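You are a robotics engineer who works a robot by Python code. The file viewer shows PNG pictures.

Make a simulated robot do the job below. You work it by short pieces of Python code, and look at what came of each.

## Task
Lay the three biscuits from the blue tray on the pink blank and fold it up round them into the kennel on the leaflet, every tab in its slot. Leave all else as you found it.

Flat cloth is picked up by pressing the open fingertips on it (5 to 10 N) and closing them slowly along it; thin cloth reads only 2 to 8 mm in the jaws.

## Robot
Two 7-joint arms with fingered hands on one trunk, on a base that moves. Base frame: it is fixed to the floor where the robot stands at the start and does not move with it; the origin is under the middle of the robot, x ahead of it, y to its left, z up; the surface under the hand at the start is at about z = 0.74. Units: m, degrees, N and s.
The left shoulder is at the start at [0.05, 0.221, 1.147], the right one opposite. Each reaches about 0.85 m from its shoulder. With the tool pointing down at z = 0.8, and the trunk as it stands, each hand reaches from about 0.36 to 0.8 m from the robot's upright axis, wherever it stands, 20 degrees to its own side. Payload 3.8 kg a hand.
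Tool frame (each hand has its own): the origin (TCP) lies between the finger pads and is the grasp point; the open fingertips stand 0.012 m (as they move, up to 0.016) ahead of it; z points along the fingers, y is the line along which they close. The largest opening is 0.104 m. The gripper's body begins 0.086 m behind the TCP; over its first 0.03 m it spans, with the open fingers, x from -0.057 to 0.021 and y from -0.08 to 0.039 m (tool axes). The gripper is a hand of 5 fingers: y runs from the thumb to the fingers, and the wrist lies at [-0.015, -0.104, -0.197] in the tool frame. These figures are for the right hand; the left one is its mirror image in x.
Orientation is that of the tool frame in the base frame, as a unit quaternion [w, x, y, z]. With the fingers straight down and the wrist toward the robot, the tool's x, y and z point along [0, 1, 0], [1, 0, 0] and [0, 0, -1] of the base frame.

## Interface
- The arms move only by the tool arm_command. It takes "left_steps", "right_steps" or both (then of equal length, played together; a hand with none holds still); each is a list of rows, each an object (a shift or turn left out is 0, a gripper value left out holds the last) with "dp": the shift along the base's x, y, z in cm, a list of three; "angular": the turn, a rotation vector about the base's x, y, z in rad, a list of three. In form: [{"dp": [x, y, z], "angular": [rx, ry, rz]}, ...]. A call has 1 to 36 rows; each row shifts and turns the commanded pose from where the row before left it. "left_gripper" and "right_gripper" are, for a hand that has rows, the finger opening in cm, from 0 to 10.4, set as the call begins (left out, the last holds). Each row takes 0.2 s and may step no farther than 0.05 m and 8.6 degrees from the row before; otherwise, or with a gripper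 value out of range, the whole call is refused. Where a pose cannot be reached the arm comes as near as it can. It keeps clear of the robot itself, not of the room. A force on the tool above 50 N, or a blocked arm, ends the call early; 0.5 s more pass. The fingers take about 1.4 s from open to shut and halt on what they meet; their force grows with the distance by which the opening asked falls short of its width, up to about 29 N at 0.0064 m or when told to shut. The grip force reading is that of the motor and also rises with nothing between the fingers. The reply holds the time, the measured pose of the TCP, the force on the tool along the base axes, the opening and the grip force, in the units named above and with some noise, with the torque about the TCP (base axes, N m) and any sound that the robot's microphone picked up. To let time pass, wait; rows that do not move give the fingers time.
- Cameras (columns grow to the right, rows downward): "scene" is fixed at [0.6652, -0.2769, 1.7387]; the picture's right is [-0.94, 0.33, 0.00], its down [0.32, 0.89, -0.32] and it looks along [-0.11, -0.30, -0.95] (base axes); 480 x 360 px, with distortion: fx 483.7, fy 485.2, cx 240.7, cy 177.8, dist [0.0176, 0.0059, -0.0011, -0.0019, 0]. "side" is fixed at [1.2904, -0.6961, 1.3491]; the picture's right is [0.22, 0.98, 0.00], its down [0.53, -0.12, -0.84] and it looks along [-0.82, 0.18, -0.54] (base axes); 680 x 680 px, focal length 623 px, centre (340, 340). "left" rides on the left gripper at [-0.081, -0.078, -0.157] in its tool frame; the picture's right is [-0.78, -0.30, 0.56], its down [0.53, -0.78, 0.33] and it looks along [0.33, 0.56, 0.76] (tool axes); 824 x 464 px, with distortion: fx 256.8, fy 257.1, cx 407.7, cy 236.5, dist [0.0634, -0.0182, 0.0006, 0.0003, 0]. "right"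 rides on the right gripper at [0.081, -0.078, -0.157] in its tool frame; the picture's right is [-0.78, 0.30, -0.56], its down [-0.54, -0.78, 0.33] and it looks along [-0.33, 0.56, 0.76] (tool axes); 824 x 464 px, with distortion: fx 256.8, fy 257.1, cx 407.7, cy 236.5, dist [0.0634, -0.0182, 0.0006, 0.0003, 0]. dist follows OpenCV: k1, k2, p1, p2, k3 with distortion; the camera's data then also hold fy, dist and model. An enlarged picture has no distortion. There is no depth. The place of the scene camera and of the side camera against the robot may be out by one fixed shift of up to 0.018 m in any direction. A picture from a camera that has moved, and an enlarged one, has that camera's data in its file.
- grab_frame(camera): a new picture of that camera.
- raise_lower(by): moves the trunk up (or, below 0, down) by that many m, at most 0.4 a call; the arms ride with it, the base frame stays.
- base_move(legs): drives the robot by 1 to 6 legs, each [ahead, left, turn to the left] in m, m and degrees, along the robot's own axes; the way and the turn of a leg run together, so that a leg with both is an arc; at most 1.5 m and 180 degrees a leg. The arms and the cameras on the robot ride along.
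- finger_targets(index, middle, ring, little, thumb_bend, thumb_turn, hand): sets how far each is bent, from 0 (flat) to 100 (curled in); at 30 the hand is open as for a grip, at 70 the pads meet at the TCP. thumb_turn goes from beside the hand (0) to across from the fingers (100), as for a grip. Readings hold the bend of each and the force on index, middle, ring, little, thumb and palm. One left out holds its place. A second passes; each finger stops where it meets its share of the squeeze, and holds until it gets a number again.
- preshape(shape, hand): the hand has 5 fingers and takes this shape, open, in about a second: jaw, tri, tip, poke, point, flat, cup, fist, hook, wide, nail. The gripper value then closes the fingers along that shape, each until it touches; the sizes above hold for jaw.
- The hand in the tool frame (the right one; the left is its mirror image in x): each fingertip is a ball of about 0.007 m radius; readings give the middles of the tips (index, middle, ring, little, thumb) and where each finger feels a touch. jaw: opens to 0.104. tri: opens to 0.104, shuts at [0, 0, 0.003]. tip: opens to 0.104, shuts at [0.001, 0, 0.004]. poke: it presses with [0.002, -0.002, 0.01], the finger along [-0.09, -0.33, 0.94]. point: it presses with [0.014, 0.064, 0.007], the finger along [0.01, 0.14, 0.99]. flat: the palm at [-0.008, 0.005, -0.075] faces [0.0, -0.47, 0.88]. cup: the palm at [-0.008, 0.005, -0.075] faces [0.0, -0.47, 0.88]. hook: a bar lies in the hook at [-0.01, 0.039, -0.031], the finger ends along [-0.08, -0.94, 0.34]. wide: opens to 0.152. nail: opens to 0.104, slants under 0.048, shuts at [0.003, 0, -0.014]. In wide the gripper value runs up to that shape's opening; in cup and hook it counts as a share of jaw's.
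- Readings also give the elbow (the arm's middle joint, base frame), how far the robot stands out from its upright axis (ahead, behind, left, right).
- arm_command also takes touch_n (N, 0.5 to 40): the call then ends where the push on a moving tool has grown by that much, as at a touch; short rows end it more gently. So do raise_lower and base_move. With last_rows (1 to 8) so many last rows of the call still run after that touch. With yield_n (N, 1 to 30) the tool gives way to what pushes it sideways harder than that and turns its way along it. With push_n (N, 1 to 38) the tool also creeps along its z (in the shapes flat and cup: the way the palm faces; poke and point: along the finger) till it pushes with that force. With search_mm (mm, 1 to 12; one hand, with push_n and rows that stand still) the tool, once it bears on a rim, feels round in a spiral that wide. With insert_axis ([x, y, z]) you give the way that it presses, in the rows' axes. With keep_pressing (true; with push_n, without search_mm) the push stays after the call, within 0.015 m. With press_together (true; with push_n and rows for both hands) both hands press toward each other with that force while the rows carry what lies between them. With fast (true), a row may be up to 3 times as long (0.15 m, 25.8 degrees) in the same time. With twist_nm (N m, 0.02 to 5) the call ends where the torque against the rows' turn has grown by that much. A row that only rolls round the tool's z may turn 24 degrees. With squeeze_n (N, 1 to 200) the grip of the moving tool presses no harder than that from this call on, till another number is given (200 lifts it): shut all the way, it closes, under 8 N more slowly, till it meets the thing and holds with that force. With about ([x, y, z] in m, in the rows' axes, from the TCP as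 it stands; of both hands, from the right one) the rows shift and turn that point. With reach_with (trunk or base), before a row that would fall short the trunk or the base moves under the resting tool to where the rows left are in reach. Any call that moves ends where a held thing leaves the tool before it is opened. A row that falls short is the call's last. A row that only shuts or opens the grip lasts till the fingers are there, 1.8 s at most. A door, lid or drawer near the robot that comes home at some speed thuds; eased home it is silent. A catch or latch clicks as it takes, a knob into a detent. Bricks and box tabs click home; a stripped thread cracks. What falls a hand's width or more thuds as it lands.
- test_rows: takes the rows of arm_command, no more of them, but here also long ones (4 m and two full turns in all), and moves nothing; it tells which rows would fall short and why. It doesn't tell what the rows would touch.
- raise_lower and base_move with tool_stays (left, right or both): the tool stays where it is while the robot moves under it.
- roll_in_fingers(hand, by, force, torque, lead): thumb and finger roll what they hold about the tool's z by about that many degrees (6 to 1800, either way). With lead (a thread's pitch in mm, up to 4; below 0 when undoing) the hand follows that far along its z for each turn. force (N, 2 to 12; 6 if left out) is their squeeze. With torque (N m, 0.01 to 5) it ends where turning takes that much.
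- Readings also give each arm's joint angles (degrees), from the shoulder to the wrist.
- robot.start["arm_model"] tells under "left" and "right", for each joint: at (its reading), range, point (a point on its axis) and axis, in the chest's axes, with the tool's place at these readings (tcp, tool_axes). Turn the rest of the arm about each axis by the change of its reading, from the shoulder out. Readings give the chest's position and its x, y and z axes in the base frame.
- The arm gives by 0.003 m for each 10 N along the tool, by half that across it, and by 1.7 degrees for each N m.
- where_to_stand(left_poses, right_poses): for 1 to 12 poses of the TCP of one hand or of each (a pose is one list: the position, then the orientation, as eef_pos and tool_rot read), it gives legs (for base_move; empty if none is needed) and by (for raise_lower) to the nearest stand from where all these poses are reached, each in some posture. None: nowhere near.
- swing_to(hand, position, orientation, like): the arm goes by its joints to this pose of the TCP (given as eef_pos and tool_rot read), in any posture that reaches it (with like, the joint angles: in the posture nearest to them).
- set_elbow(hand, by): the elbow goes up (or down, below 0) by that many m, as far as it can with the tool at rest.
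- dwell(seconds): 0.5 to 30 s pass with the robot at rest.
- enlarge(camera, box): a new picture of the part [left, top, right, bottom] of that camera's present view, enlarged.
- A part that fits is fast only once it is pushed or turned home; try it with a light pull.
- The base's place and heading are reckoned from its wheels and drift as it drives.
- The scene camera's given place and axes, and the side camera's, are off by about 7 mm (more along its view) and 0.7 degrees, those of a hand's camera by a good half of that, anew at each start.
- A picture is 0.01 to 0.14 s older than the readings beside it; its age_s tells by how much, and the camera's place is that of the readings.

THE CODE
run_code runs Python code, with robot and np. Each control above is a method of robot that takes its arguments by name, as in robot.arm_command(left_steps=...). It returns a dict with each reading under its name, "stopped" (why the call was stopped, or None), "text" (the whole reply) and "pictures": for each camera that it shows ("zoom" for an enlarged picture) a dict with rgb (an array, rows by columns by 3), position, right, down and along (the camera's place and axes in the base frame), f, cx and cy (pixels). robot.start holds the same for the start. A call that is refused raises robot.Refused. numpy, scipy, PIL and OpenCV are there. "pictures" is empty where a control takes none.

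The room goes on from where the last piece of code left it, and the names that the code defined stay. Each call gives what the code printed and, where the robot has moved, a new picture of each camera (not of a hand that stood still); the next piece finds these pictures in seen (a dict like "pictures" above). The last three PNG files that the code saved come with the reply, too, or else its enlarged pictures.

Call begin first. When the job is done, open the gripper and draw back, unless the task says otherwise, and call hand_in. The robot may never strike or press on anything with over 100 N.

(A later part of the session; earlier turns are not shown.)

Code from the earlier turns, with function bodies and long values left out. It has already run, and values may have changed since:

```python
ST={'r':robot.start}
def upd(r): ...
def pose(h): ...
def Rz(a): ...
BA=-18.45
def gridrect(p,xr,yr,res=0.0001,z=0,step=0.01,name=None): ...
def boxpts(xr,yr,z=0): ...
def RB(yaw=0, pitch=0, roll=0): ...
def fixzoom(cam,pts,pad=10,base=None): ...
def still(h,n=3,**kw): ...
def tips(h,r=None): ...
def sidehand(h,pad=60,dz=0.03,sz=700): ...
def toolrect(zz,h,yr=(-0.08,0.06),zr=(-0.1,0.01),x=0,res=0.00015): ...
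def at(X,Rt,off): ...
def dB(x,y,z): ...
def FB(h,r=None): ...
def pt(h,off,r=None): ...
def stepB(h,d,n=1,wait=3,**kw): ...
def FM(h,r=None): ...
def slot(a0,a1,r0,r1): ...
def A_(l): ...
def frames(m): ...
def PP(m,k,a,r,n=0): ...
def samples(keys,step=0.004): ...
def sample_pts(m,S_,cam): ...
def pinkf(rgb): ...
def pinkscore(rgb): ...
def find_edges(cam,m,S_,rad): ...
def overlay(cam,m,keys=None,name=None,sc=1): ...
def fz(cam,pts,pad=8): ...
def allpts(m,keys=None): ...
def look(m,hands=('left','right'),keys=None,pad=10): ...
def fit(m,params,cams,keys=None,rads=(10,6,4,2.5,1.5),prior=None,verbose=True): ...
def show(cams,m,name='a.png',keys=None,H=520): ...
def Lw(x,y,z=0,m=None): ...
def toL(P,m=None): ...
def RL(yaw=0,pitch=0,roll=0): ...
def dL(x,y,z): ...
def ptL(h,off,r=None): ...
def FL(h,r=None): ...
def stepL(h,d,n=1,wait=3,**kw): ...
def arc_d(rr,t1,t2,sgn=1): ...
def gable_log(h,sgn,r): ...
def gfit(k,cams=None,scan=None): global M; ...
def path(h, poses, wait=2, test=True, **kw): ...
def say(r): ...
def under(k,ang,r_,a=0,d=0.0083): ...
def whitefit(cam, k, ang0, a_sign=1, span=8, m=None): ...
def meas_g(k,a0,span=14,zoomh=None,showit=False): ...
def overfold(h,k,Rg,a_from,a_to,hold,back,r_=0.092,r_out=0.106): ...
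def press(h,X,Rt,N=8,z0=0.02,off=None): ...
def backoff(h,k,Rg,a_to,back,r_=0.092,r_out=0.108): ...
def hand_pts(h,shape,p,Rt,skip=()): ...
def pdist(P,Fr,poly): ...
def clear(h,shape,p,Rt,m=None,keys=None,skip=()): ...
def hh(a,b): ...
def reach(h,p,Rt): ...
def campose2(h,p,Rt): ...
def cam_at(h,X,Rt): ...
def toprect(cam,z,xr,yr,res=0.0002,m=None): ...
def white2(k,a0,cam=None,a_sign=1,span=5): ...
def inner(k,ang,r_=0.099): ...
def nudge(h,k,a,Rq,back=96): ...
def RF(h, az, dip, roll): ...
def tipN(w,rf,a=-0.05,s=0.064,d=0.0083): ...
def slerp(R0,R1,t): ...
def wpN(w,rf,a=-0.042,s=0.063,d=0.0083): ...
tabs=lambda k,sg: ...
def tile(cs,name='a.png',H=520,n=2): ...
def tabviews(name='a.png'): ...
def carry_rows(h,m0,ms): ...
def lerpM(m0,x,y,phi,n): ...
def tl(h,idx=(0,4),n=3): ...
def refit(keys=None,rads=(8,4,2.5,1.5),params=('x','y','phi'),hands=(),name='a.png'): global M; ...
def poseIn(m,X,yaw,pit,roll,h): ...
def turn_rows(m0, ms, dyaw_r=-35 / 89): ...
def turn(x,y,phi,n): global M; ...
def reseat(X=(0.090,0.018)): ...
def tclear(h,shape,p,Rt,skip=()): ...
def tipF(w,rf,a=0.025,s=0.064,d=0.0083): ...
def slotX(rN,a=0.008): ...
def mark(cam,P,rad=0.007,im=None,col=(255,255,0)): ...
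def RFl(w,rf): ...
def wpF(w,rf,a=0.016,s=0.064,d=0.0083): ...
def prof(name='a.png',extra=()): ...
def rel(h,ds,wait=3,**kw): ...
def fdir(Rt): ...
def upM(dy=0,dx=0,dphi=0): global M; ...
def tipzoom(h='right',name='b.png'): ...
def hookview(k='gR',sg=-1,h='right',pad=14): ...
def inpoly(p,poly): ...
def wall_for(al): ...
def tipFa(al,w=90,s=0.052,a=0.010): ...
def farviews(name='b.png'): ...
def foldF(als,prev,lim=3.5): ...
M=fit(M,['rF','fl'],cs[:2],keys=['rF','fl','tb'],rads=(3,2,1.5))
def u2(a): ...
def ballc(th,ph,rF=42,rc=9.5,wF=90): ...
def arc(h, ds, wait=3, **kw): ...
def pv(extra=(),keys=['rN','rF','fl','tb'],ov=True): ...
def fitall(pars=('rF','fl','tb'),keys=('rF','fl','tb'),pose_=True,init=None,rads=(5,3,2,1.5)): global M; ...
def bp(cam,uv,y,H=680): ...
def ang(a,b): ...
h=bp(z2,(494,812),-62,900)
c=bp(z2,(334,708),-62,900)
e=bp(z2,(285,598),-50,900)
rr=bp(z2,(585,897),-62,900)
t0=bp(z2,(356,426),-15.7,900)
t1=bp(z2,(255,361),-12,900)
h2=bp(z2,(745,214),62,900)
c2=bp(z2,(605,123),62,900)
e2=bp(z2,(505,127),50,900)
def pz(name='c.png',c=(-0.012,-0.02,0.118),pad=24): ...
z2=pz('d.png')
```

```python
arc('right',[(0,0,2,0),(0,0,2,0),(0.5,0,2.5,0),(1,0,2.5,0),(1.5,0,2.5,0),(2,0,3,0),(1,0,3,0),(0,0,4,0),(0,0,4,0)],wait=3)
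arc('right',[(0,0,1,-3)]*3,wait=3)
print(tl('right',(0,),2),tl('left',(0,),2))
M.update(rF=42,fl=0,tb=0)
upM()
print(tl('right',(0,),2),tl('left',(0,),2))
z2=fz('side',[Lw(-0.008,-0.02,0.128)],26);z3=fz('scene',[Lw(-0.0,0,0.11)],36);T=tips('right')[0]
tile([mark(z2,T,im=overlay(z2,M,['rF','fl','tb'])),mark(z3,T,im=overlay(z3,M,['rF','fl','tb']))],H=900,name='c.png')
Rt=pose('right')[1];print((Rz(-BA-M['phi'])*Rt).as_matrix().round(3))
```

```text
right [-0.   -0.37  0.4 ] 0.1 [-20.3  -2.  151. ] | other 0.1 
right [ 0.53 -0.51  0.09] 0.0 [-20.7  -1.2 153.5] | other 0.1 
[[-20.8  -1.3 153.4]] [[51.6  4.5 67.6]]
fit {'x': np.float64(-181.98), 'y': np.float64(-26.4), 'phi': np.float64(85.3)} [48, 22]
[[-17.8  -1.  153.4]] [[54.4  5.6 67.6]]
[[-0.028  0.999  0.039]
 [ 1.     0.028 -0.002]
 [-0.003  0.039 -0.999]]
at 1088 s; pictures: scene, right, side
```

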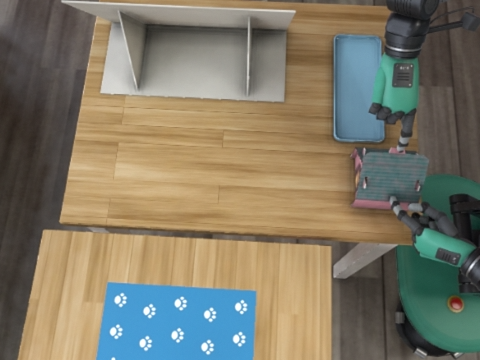

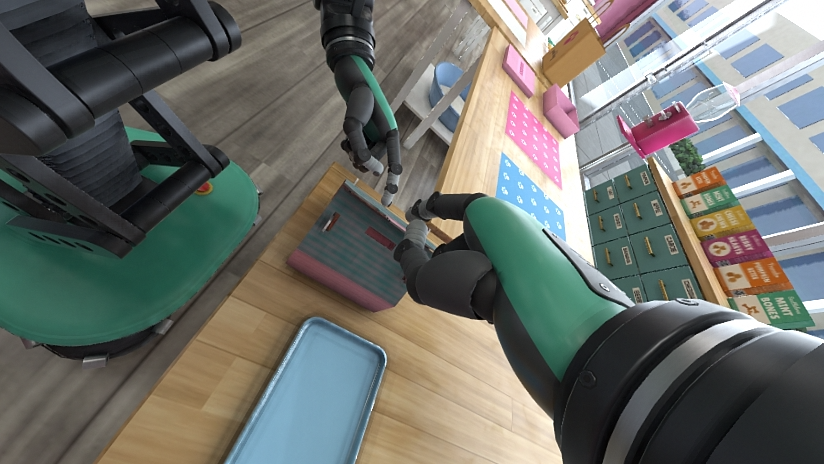

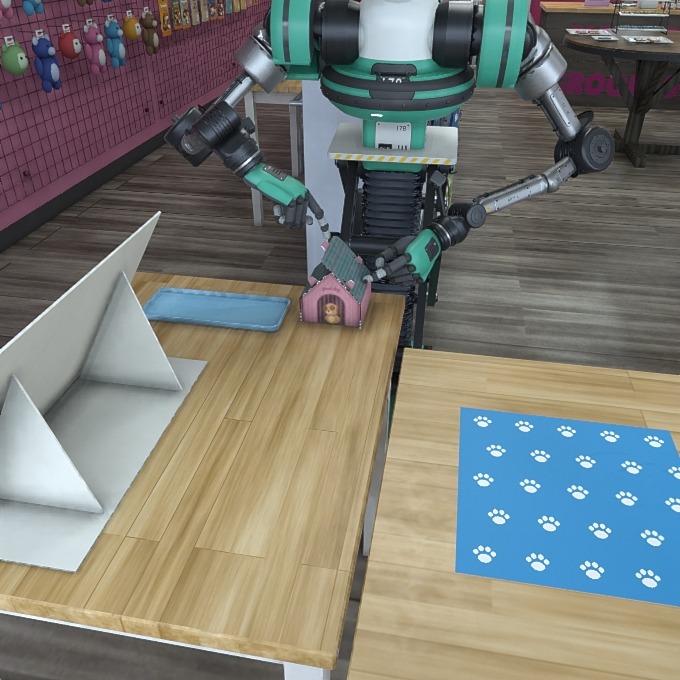

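View /workdir/runs/start0/c.png

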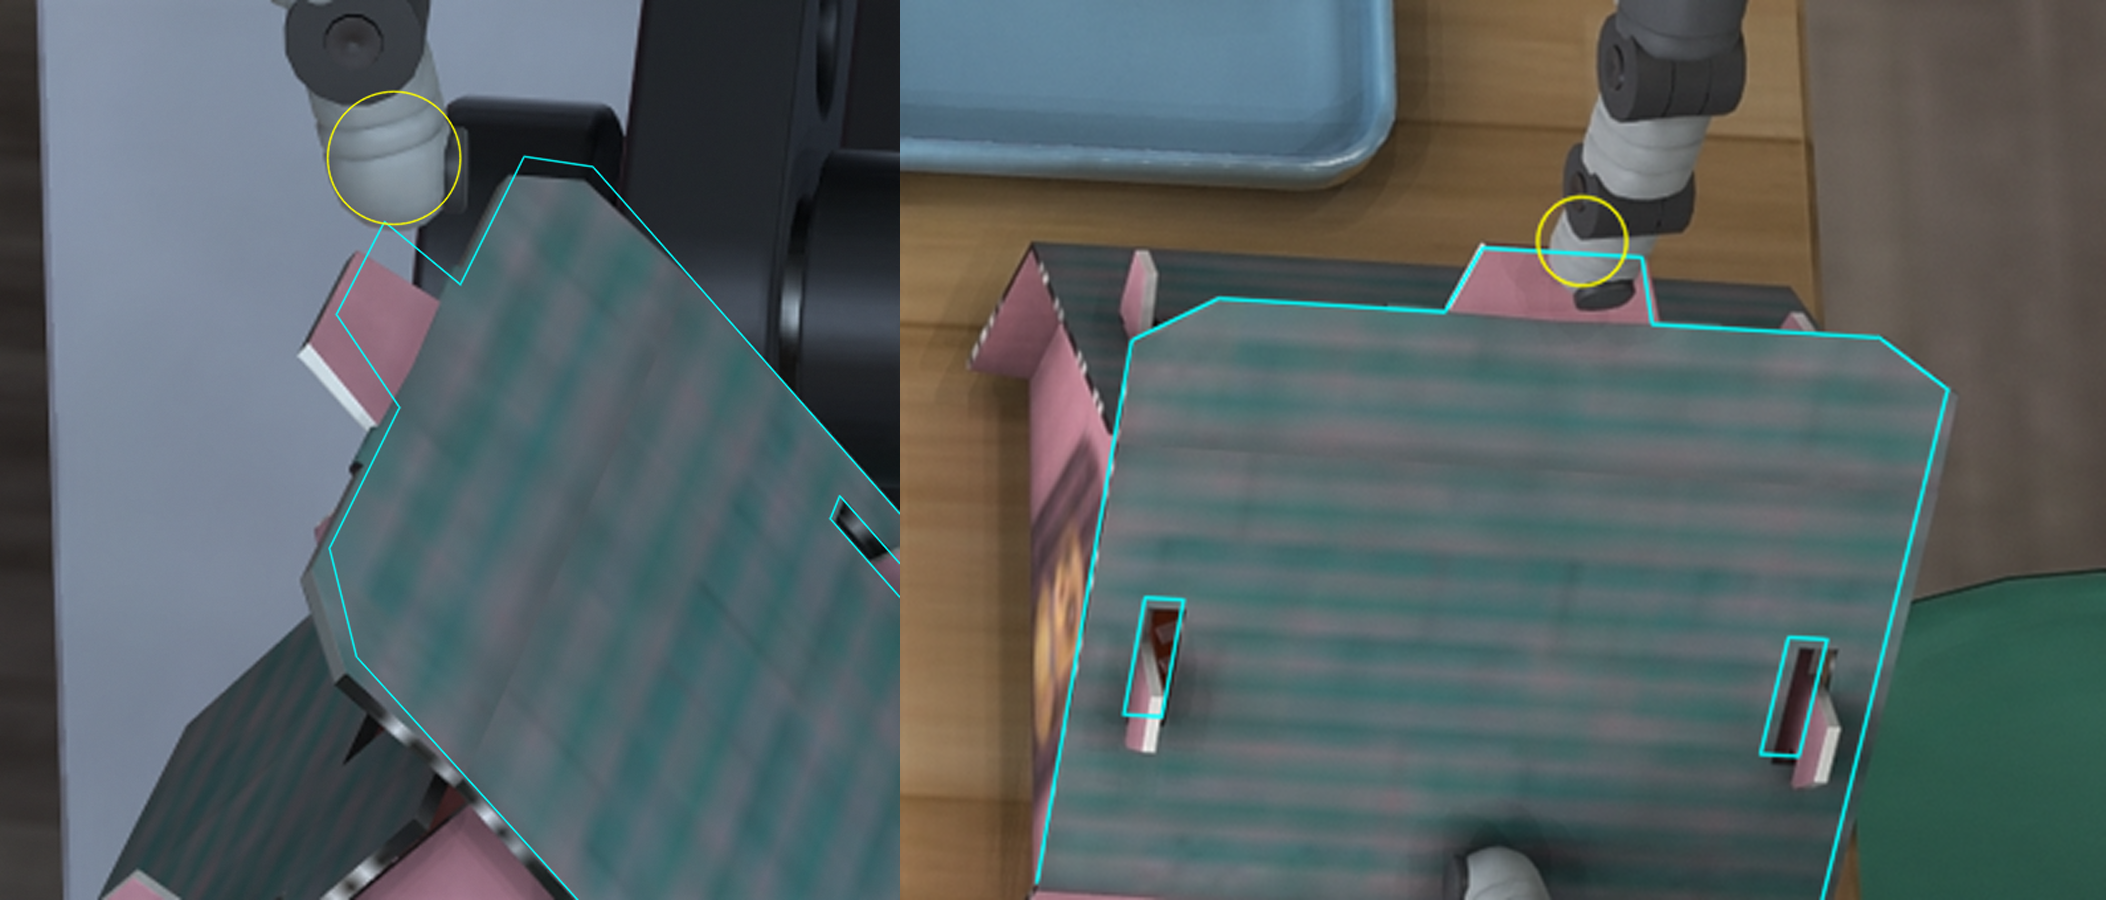

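```python
def meas(z,h,c,e,t0,t1,H=900):
    h=bp(z,h,-62,H);c=bp(z,c,-62,H);e=bp(z,e,-50,H);t0=bp(z,t0,-15.7,H);t1=bp(z,t1,-12,H)
    print('hinge',h.round(1),'flap end',e.round(1),'tab',t0.round(1),t1.round(1),'| flap dir',ang(h,c),ang(h,e),'tab dir',ang(t0,t1))
meas(z2,(468,782),(346,674),(311,565),(378,418),(307,343))
print(bp(z2,(358,252),12,900))
print(bp(z2,(383,168),0,900))
```

```text
hinge [  2.3 113.1] flap end [-16.3 129.8] tab [-16.7 130.4] [-24.9 136.5] | flap dir (138.8, 16.5) (138.0, 25.0) tab dir (143.6, 10.3)
[-24.6399 136.3046]
[-19.2227 151.4408]
at 1088 s; pictures: none, as the robot has not moved
```

```python
M.update(fl=6.5,tb=5)
rel('left',[(-0.8,-1,-0.8)]*2,wait=2)
arc('right',[(-3.1,0.5,-2,0)]*2,wait=3)
F0=FL('right');print(tl('right',(0,),2))
arc('right',[(0,0,-2,0),(0,0,-2,0),(0,0,-1.5,0)],wait=3)
arc('right',[(-1.6,0,-1.6,0)]*3,wait=3)
arc('right',[(-1.0,0,-1.8,0)]*3,wait=3)
print(tl('right',(0,),2))
z2=pz('d.png',c=(-0.015,-0.02,0.12))
```

```text
left [ 0.28 -0.04  0.18] 0.1 [54.2  2.9 66. ] | other 0.0 
right [-0.1   0.05  0.47] 0.0 [-23.5  -0.2 149.9] | other 0.0 
[[-23.4  -0.1 149.9]]
right [ 0.28 -0.09 -0.14] 0.1 [-21.8   0.1 144.6] | other 0.1 
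right [ 0.08 -0.18  0.  ] 0.4 [-27.8  -0.8 139.4] | other 0.1 
right [0.41 0.09 0.36] 0.8 [-31.9  -0.5 134.6] | other 0.0 
[[-32.9   0.  133.5]]
at 1097 s; pictures: scene, right, side, d.png
```

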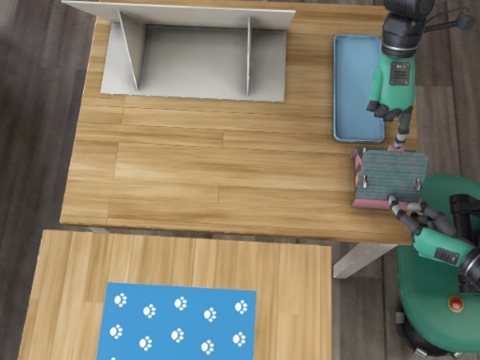

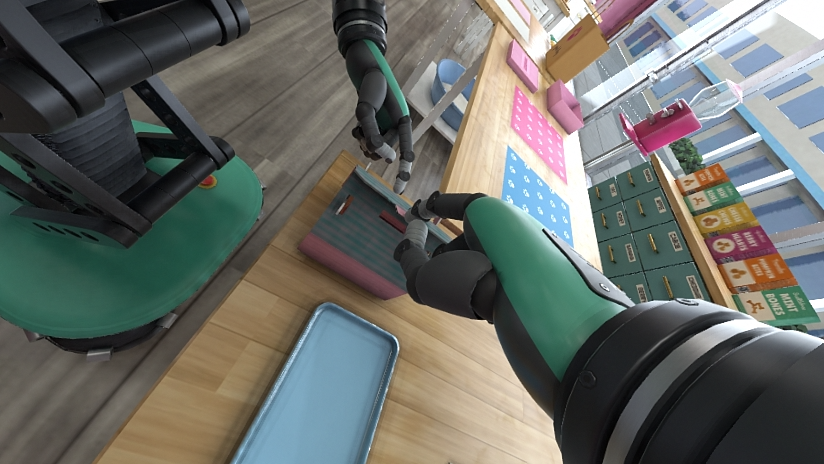

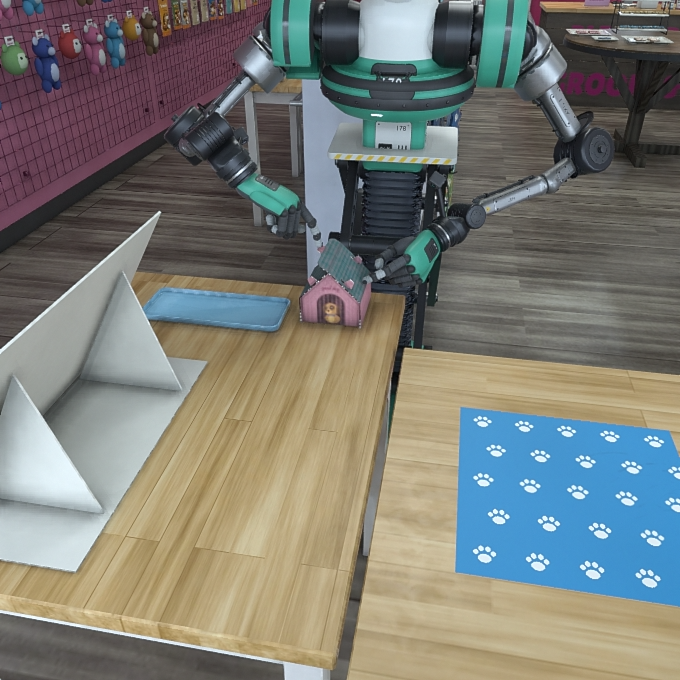

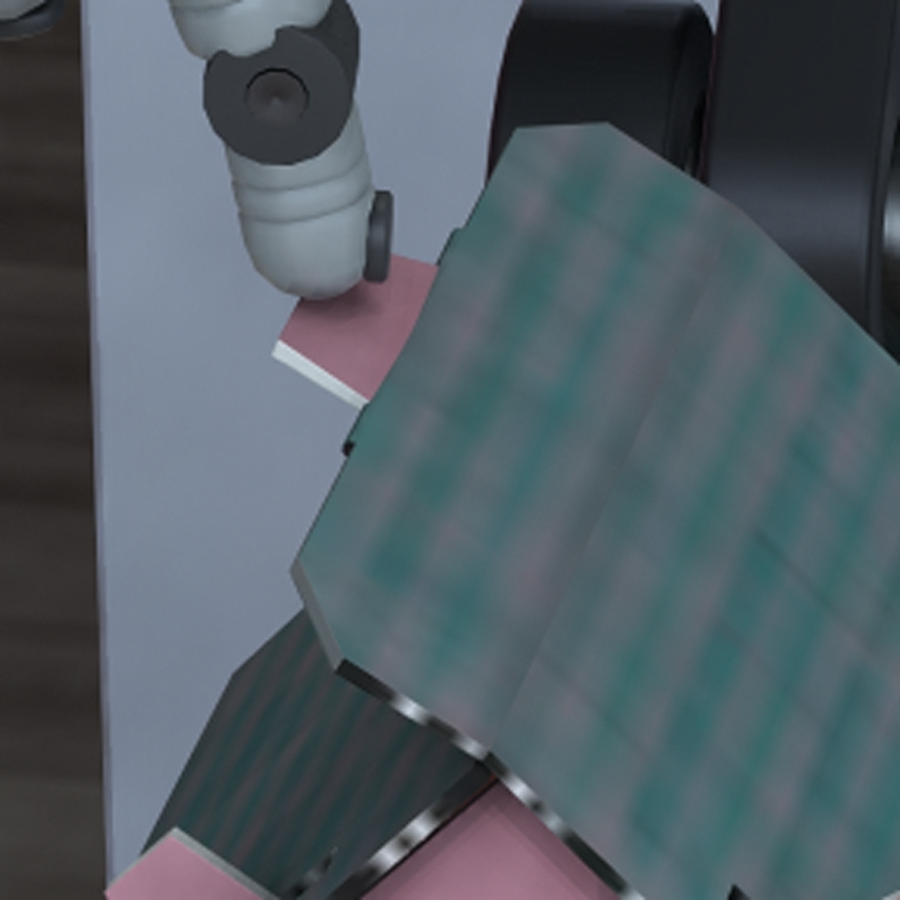

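```python
meas(z2,(492,752),(344,660),(300,560),(370,397),(280,340))
arc('right',[(0,0,-1.5,0)]*2,wait=3)
arc('right',[(0.2,0,-1.4,2)]*3,wait=3)
print(tl('right',(0,),2))
z2=pz('d.png',c=(-0.015,-0.02,0.12))
```

```text
hinge [ -2.7 110.8] flap end [-23.6 122.9] tab [-24.3 123.8] [-33.9 127.3] | flap dir (149.7, 16.2) (149.8, 24.1) tab dir (160.3, 10.2)
right [ 0.14 -0.53  0.76] 1.0 [-32.9  -1.1 132.2] | other 0.1 
right [-0.37  0.15  1.14] 1.3 [-32.1  -0.2 128.5] | other 0.6 
[[-32.6   0.4 128.1]]
at 1100 s; pictures: scene, right, left, side, d.png
```

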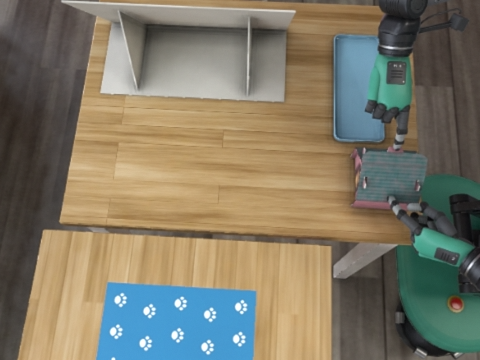

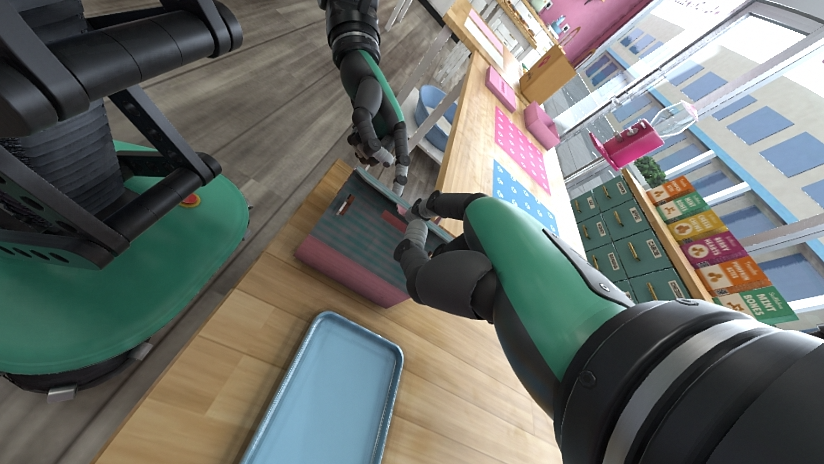

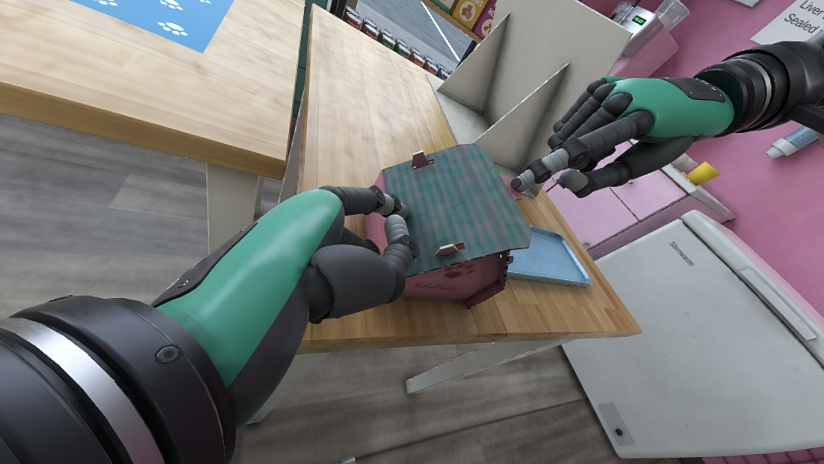

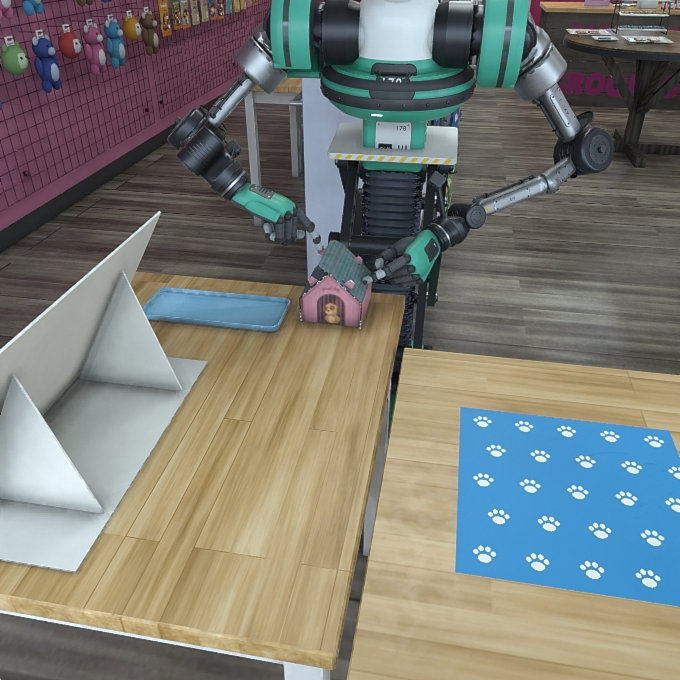

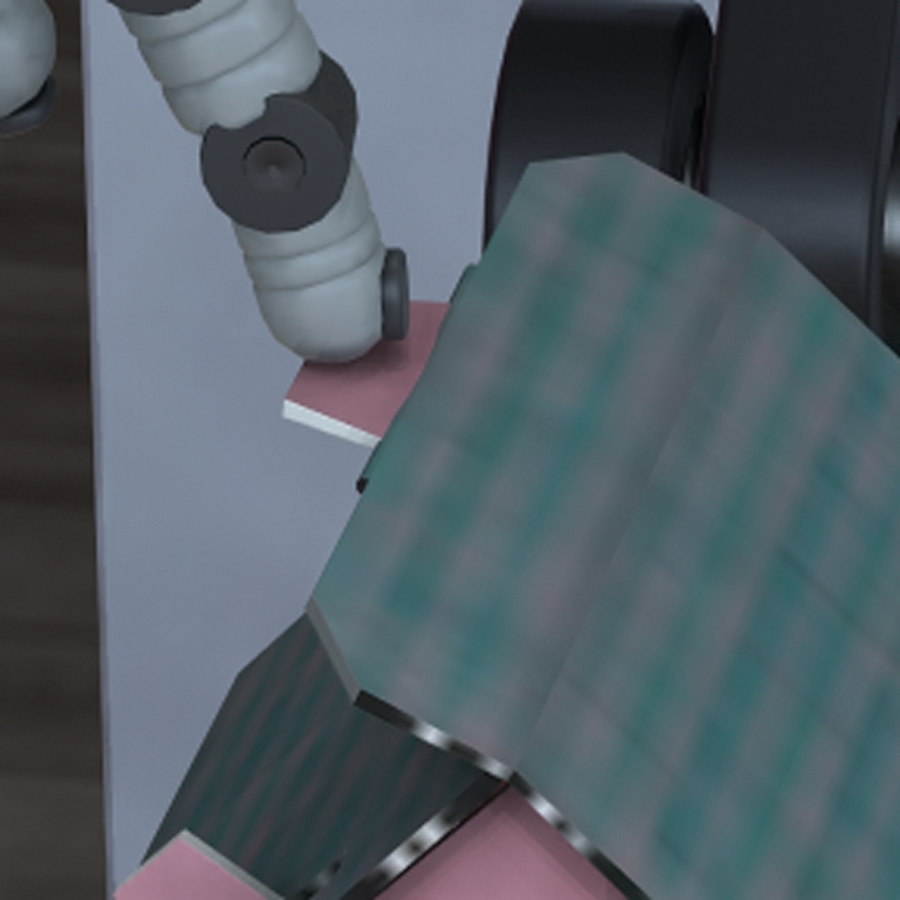

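```python
meas(z2,(515,771),(360,690),(315,597),(382,437),(285,399))
rel('left',[(-0.7,0,-0.4)],wait=1)
arc('right',[(0.0,0,-1.3,3)]*3,wait=3)
print(tl('right',(0,),2))
z2=pz('d.png',c=(-0.015,-0.02,0.12))
```

```text
hinge [ -0.6 109. ] flap end [-22.2 119.2] tab [-23.2 119.7] [-33.6 121.1] | flap dir (154.6, 16.3) (154.8, 23.9) tab dir (172.5, 10.5)
left [ 1.97 -0.03  1.9 ] 2.0 [54.1  2.6 65.8] | other 1.2 
right [-0.61 -0.49  1.71] 1.9 [-32.6   0.3 124.5] | other 2.4 
[[-32.1   0.3 123.6]]
at 1104 s; pictures: scene, right, side, d.png
```

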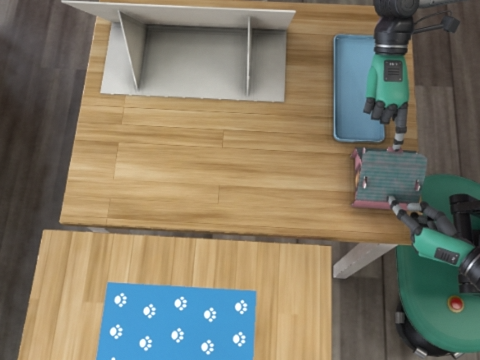

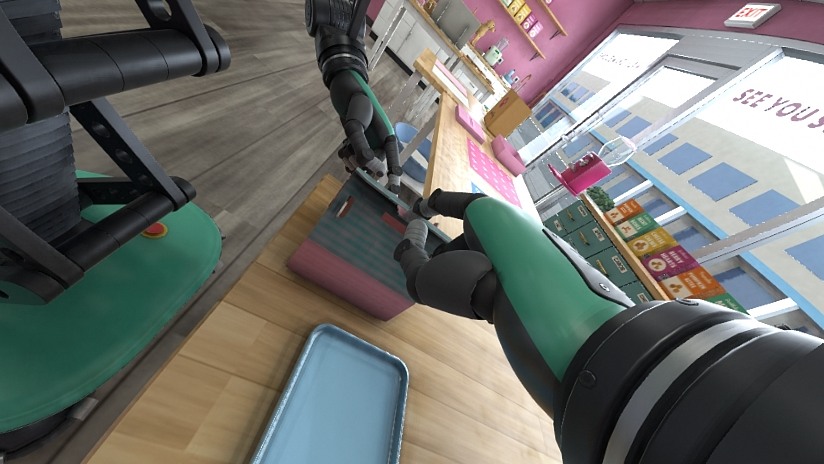

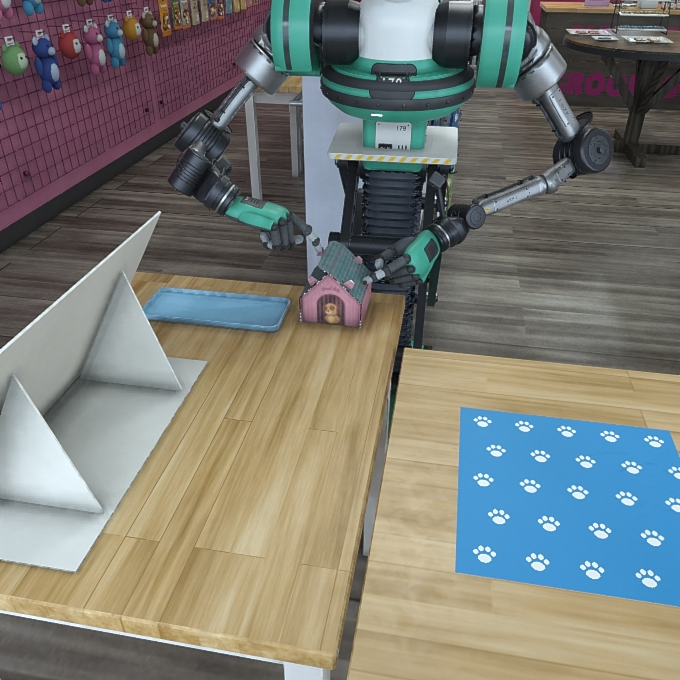

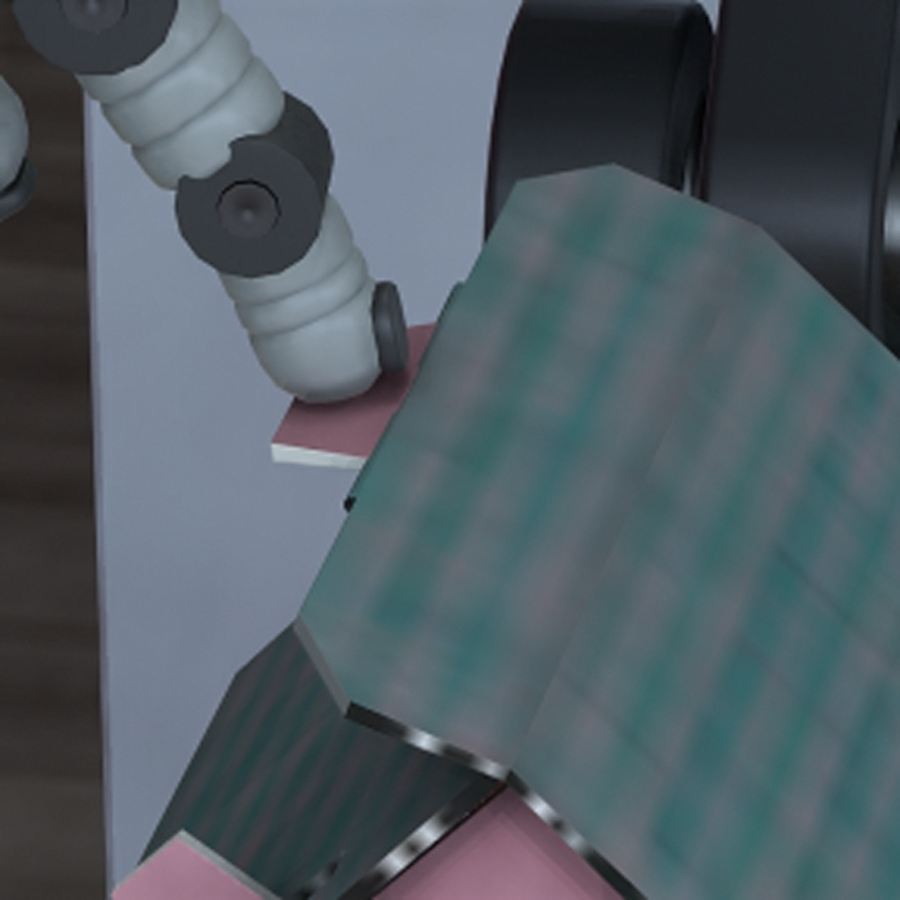

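```python
meas(z2,(512,771),(350,701),(302,615),(368,456),(274,443))
arc('right',[(-0.2,0,-0.9,3.5)]*3,wait=2)
arc('right',[(0.2,0,-0.8,3.5)]*3,wait=3)
print(tl('right',(0,),2))
z2=pz('d.png',c=(-0.015,-0.02,0.12))
```

```text
hinge [ -0.9 109. ] flap end [-23.5 117.2] tab [-24.6 117.6] [-34.8 116.3] | flap dir (159.4, 16.4) (160.1, 24.1) tab dir (187.1, 10.2)
right [-0.58 -0.18  1.43] 1.8 [-34.3   0.1 118.6] | other 1.9 
right [-1.89 -0.29  1.25] 2.3 [-32.1  -0.5 117.5] | other 2.6 
[[-31.7  -0.3 117.7]]
at 1108 s; pictures: scene, right, side, d.png
```

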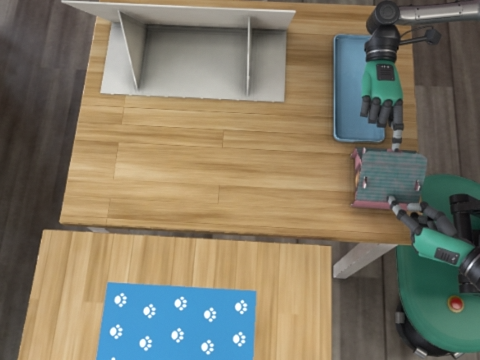

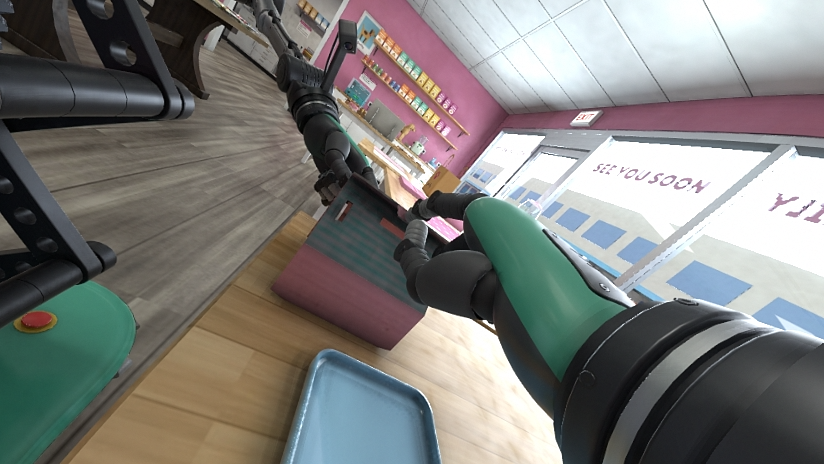

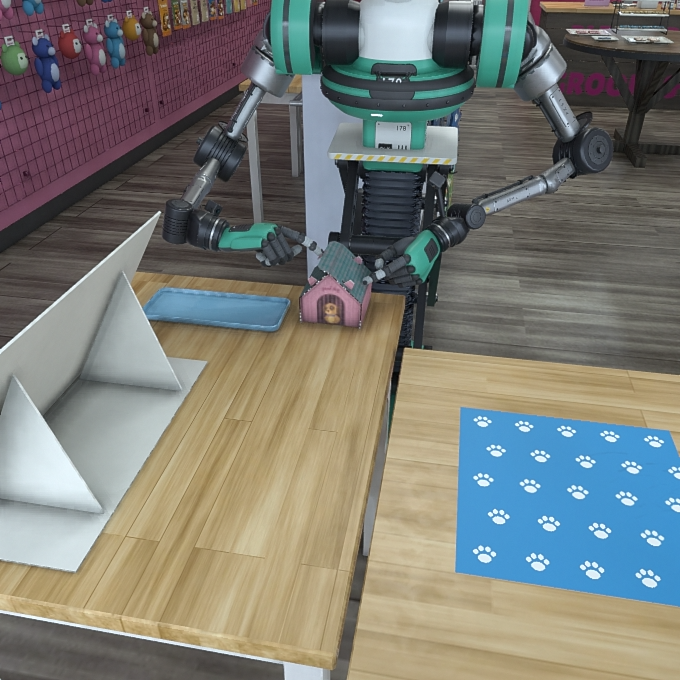

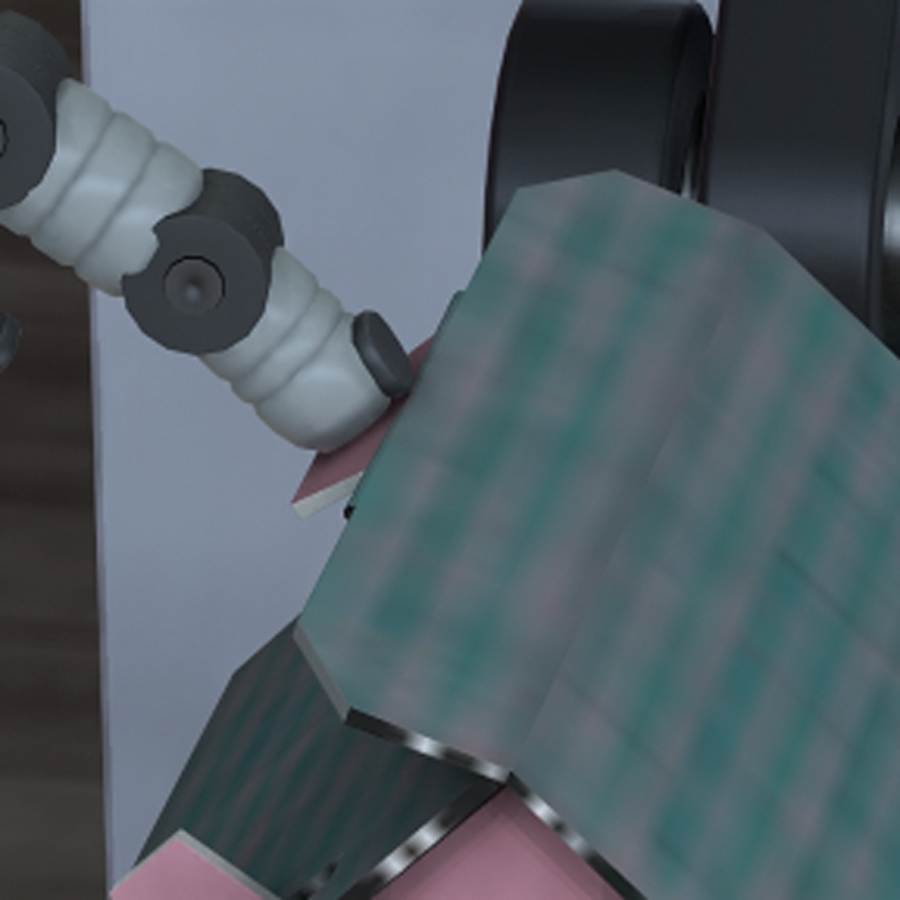

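```python
meas(z2,(512,772),(349,708),(302,628),(372,467),(293,502))
arc('right',[(0.4,0,-0.4,3)]*3,wait=2)
arc('right',[(0.7,0,-0.2,3)]*3,wait=3)
print(tl('right',(0,),2))
z2=pz('d.png',c=(-0.015,-0.02,0.12))
```

```text
hinge [ -0.9 108.9] flap end [-23.5 115.8] tab [-24.2 116.4] [-33.  110.2] | flap dir (161.6, 16.3) (162.9, 23.7) tab dir (215.5, 10.8)
right [-3.03 -0.15  1.7 ] 4.2 [-29.5   0.8 117.5] | other 4.4 
right [-3.25 -0.33  2.54] 4.9 [-30.1   0.2 117.4] | other 4.1 
[[-29.7   0.3 117.1]]
at 1111 s; pictures: scene, right, side, d.png
```

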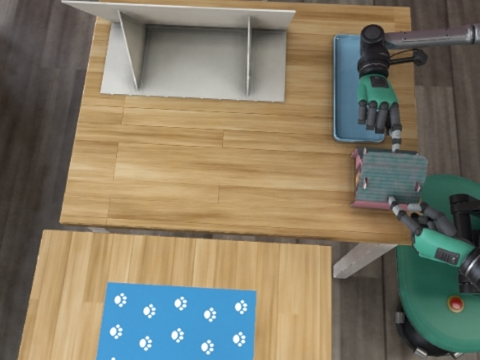

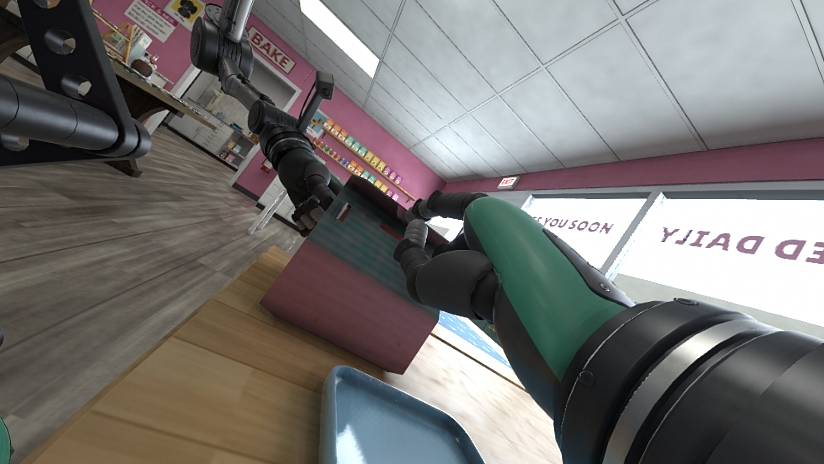

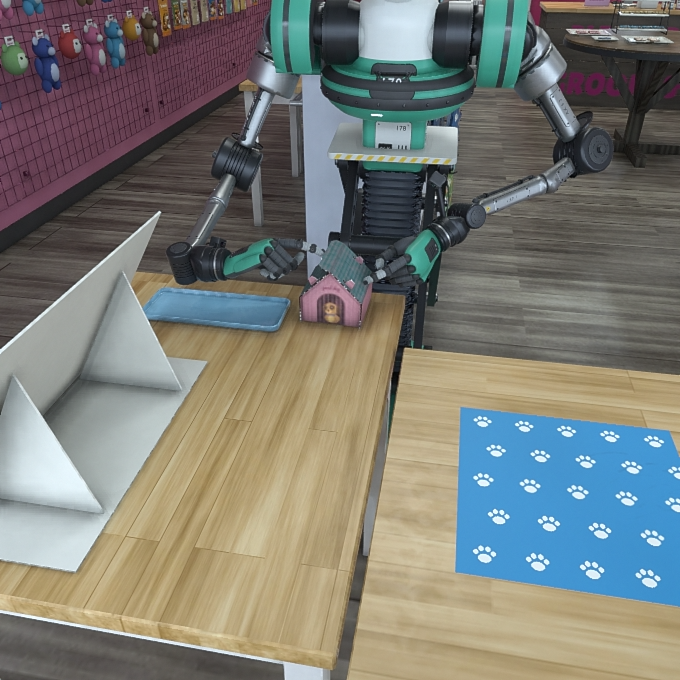

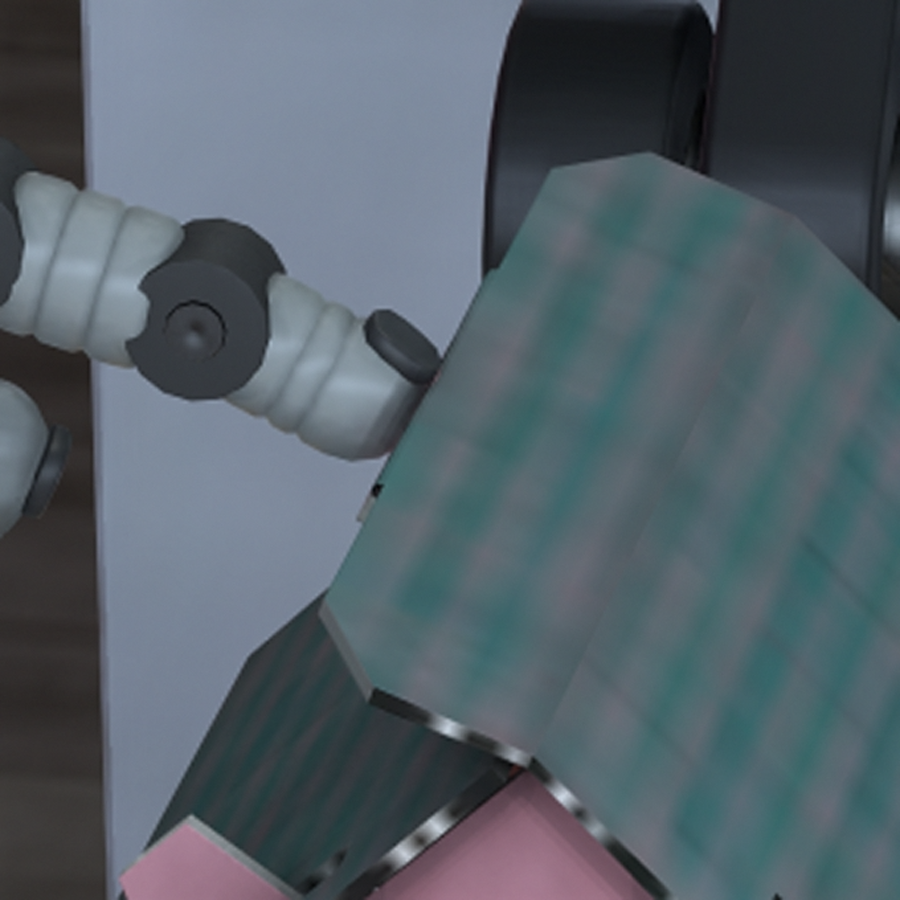

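```python
print(bp(z2,(358,515),-12,900));meas(z2,(533,757),(372,689),(327,598),(400,455),(358,515))
arc('right',[(-1.5,0,0.3,0)]*2+[(-1.5,0,1.0,0)]*3+[(-3,0,1.0,0)]*3,wait=3)
upd(robot.dwell(seconds=1.5))
print(tl('right',(0,),2),tl('left',(0,),1),ST['r']['left_finger forces'])
z2=pz('d.png',c=(-0.018,-0.02,0.12),pad=26)
```

```text
[-26.5213 109.3597]
hinge [  1.2 110.7] flap end [-21.  119.2] tab [-21.4 117.9] [-26.5 109.4] | flap dir (159.9, 16.3) (158.9, 23.8) tab dir (239.3, 10.0)
right [-0.02 -0.33 -0.33] 0.0 [-43.7  -0.8 121.9] | other 0.2 
[[-43.6  -0.7 121.8]] [[52.4  4.9 65.8]] [0.0, 0.0, 0.1, 0.0, 0.0, 0.1]
at 1117 s; pictures: scene, right, left, side, d.png
```

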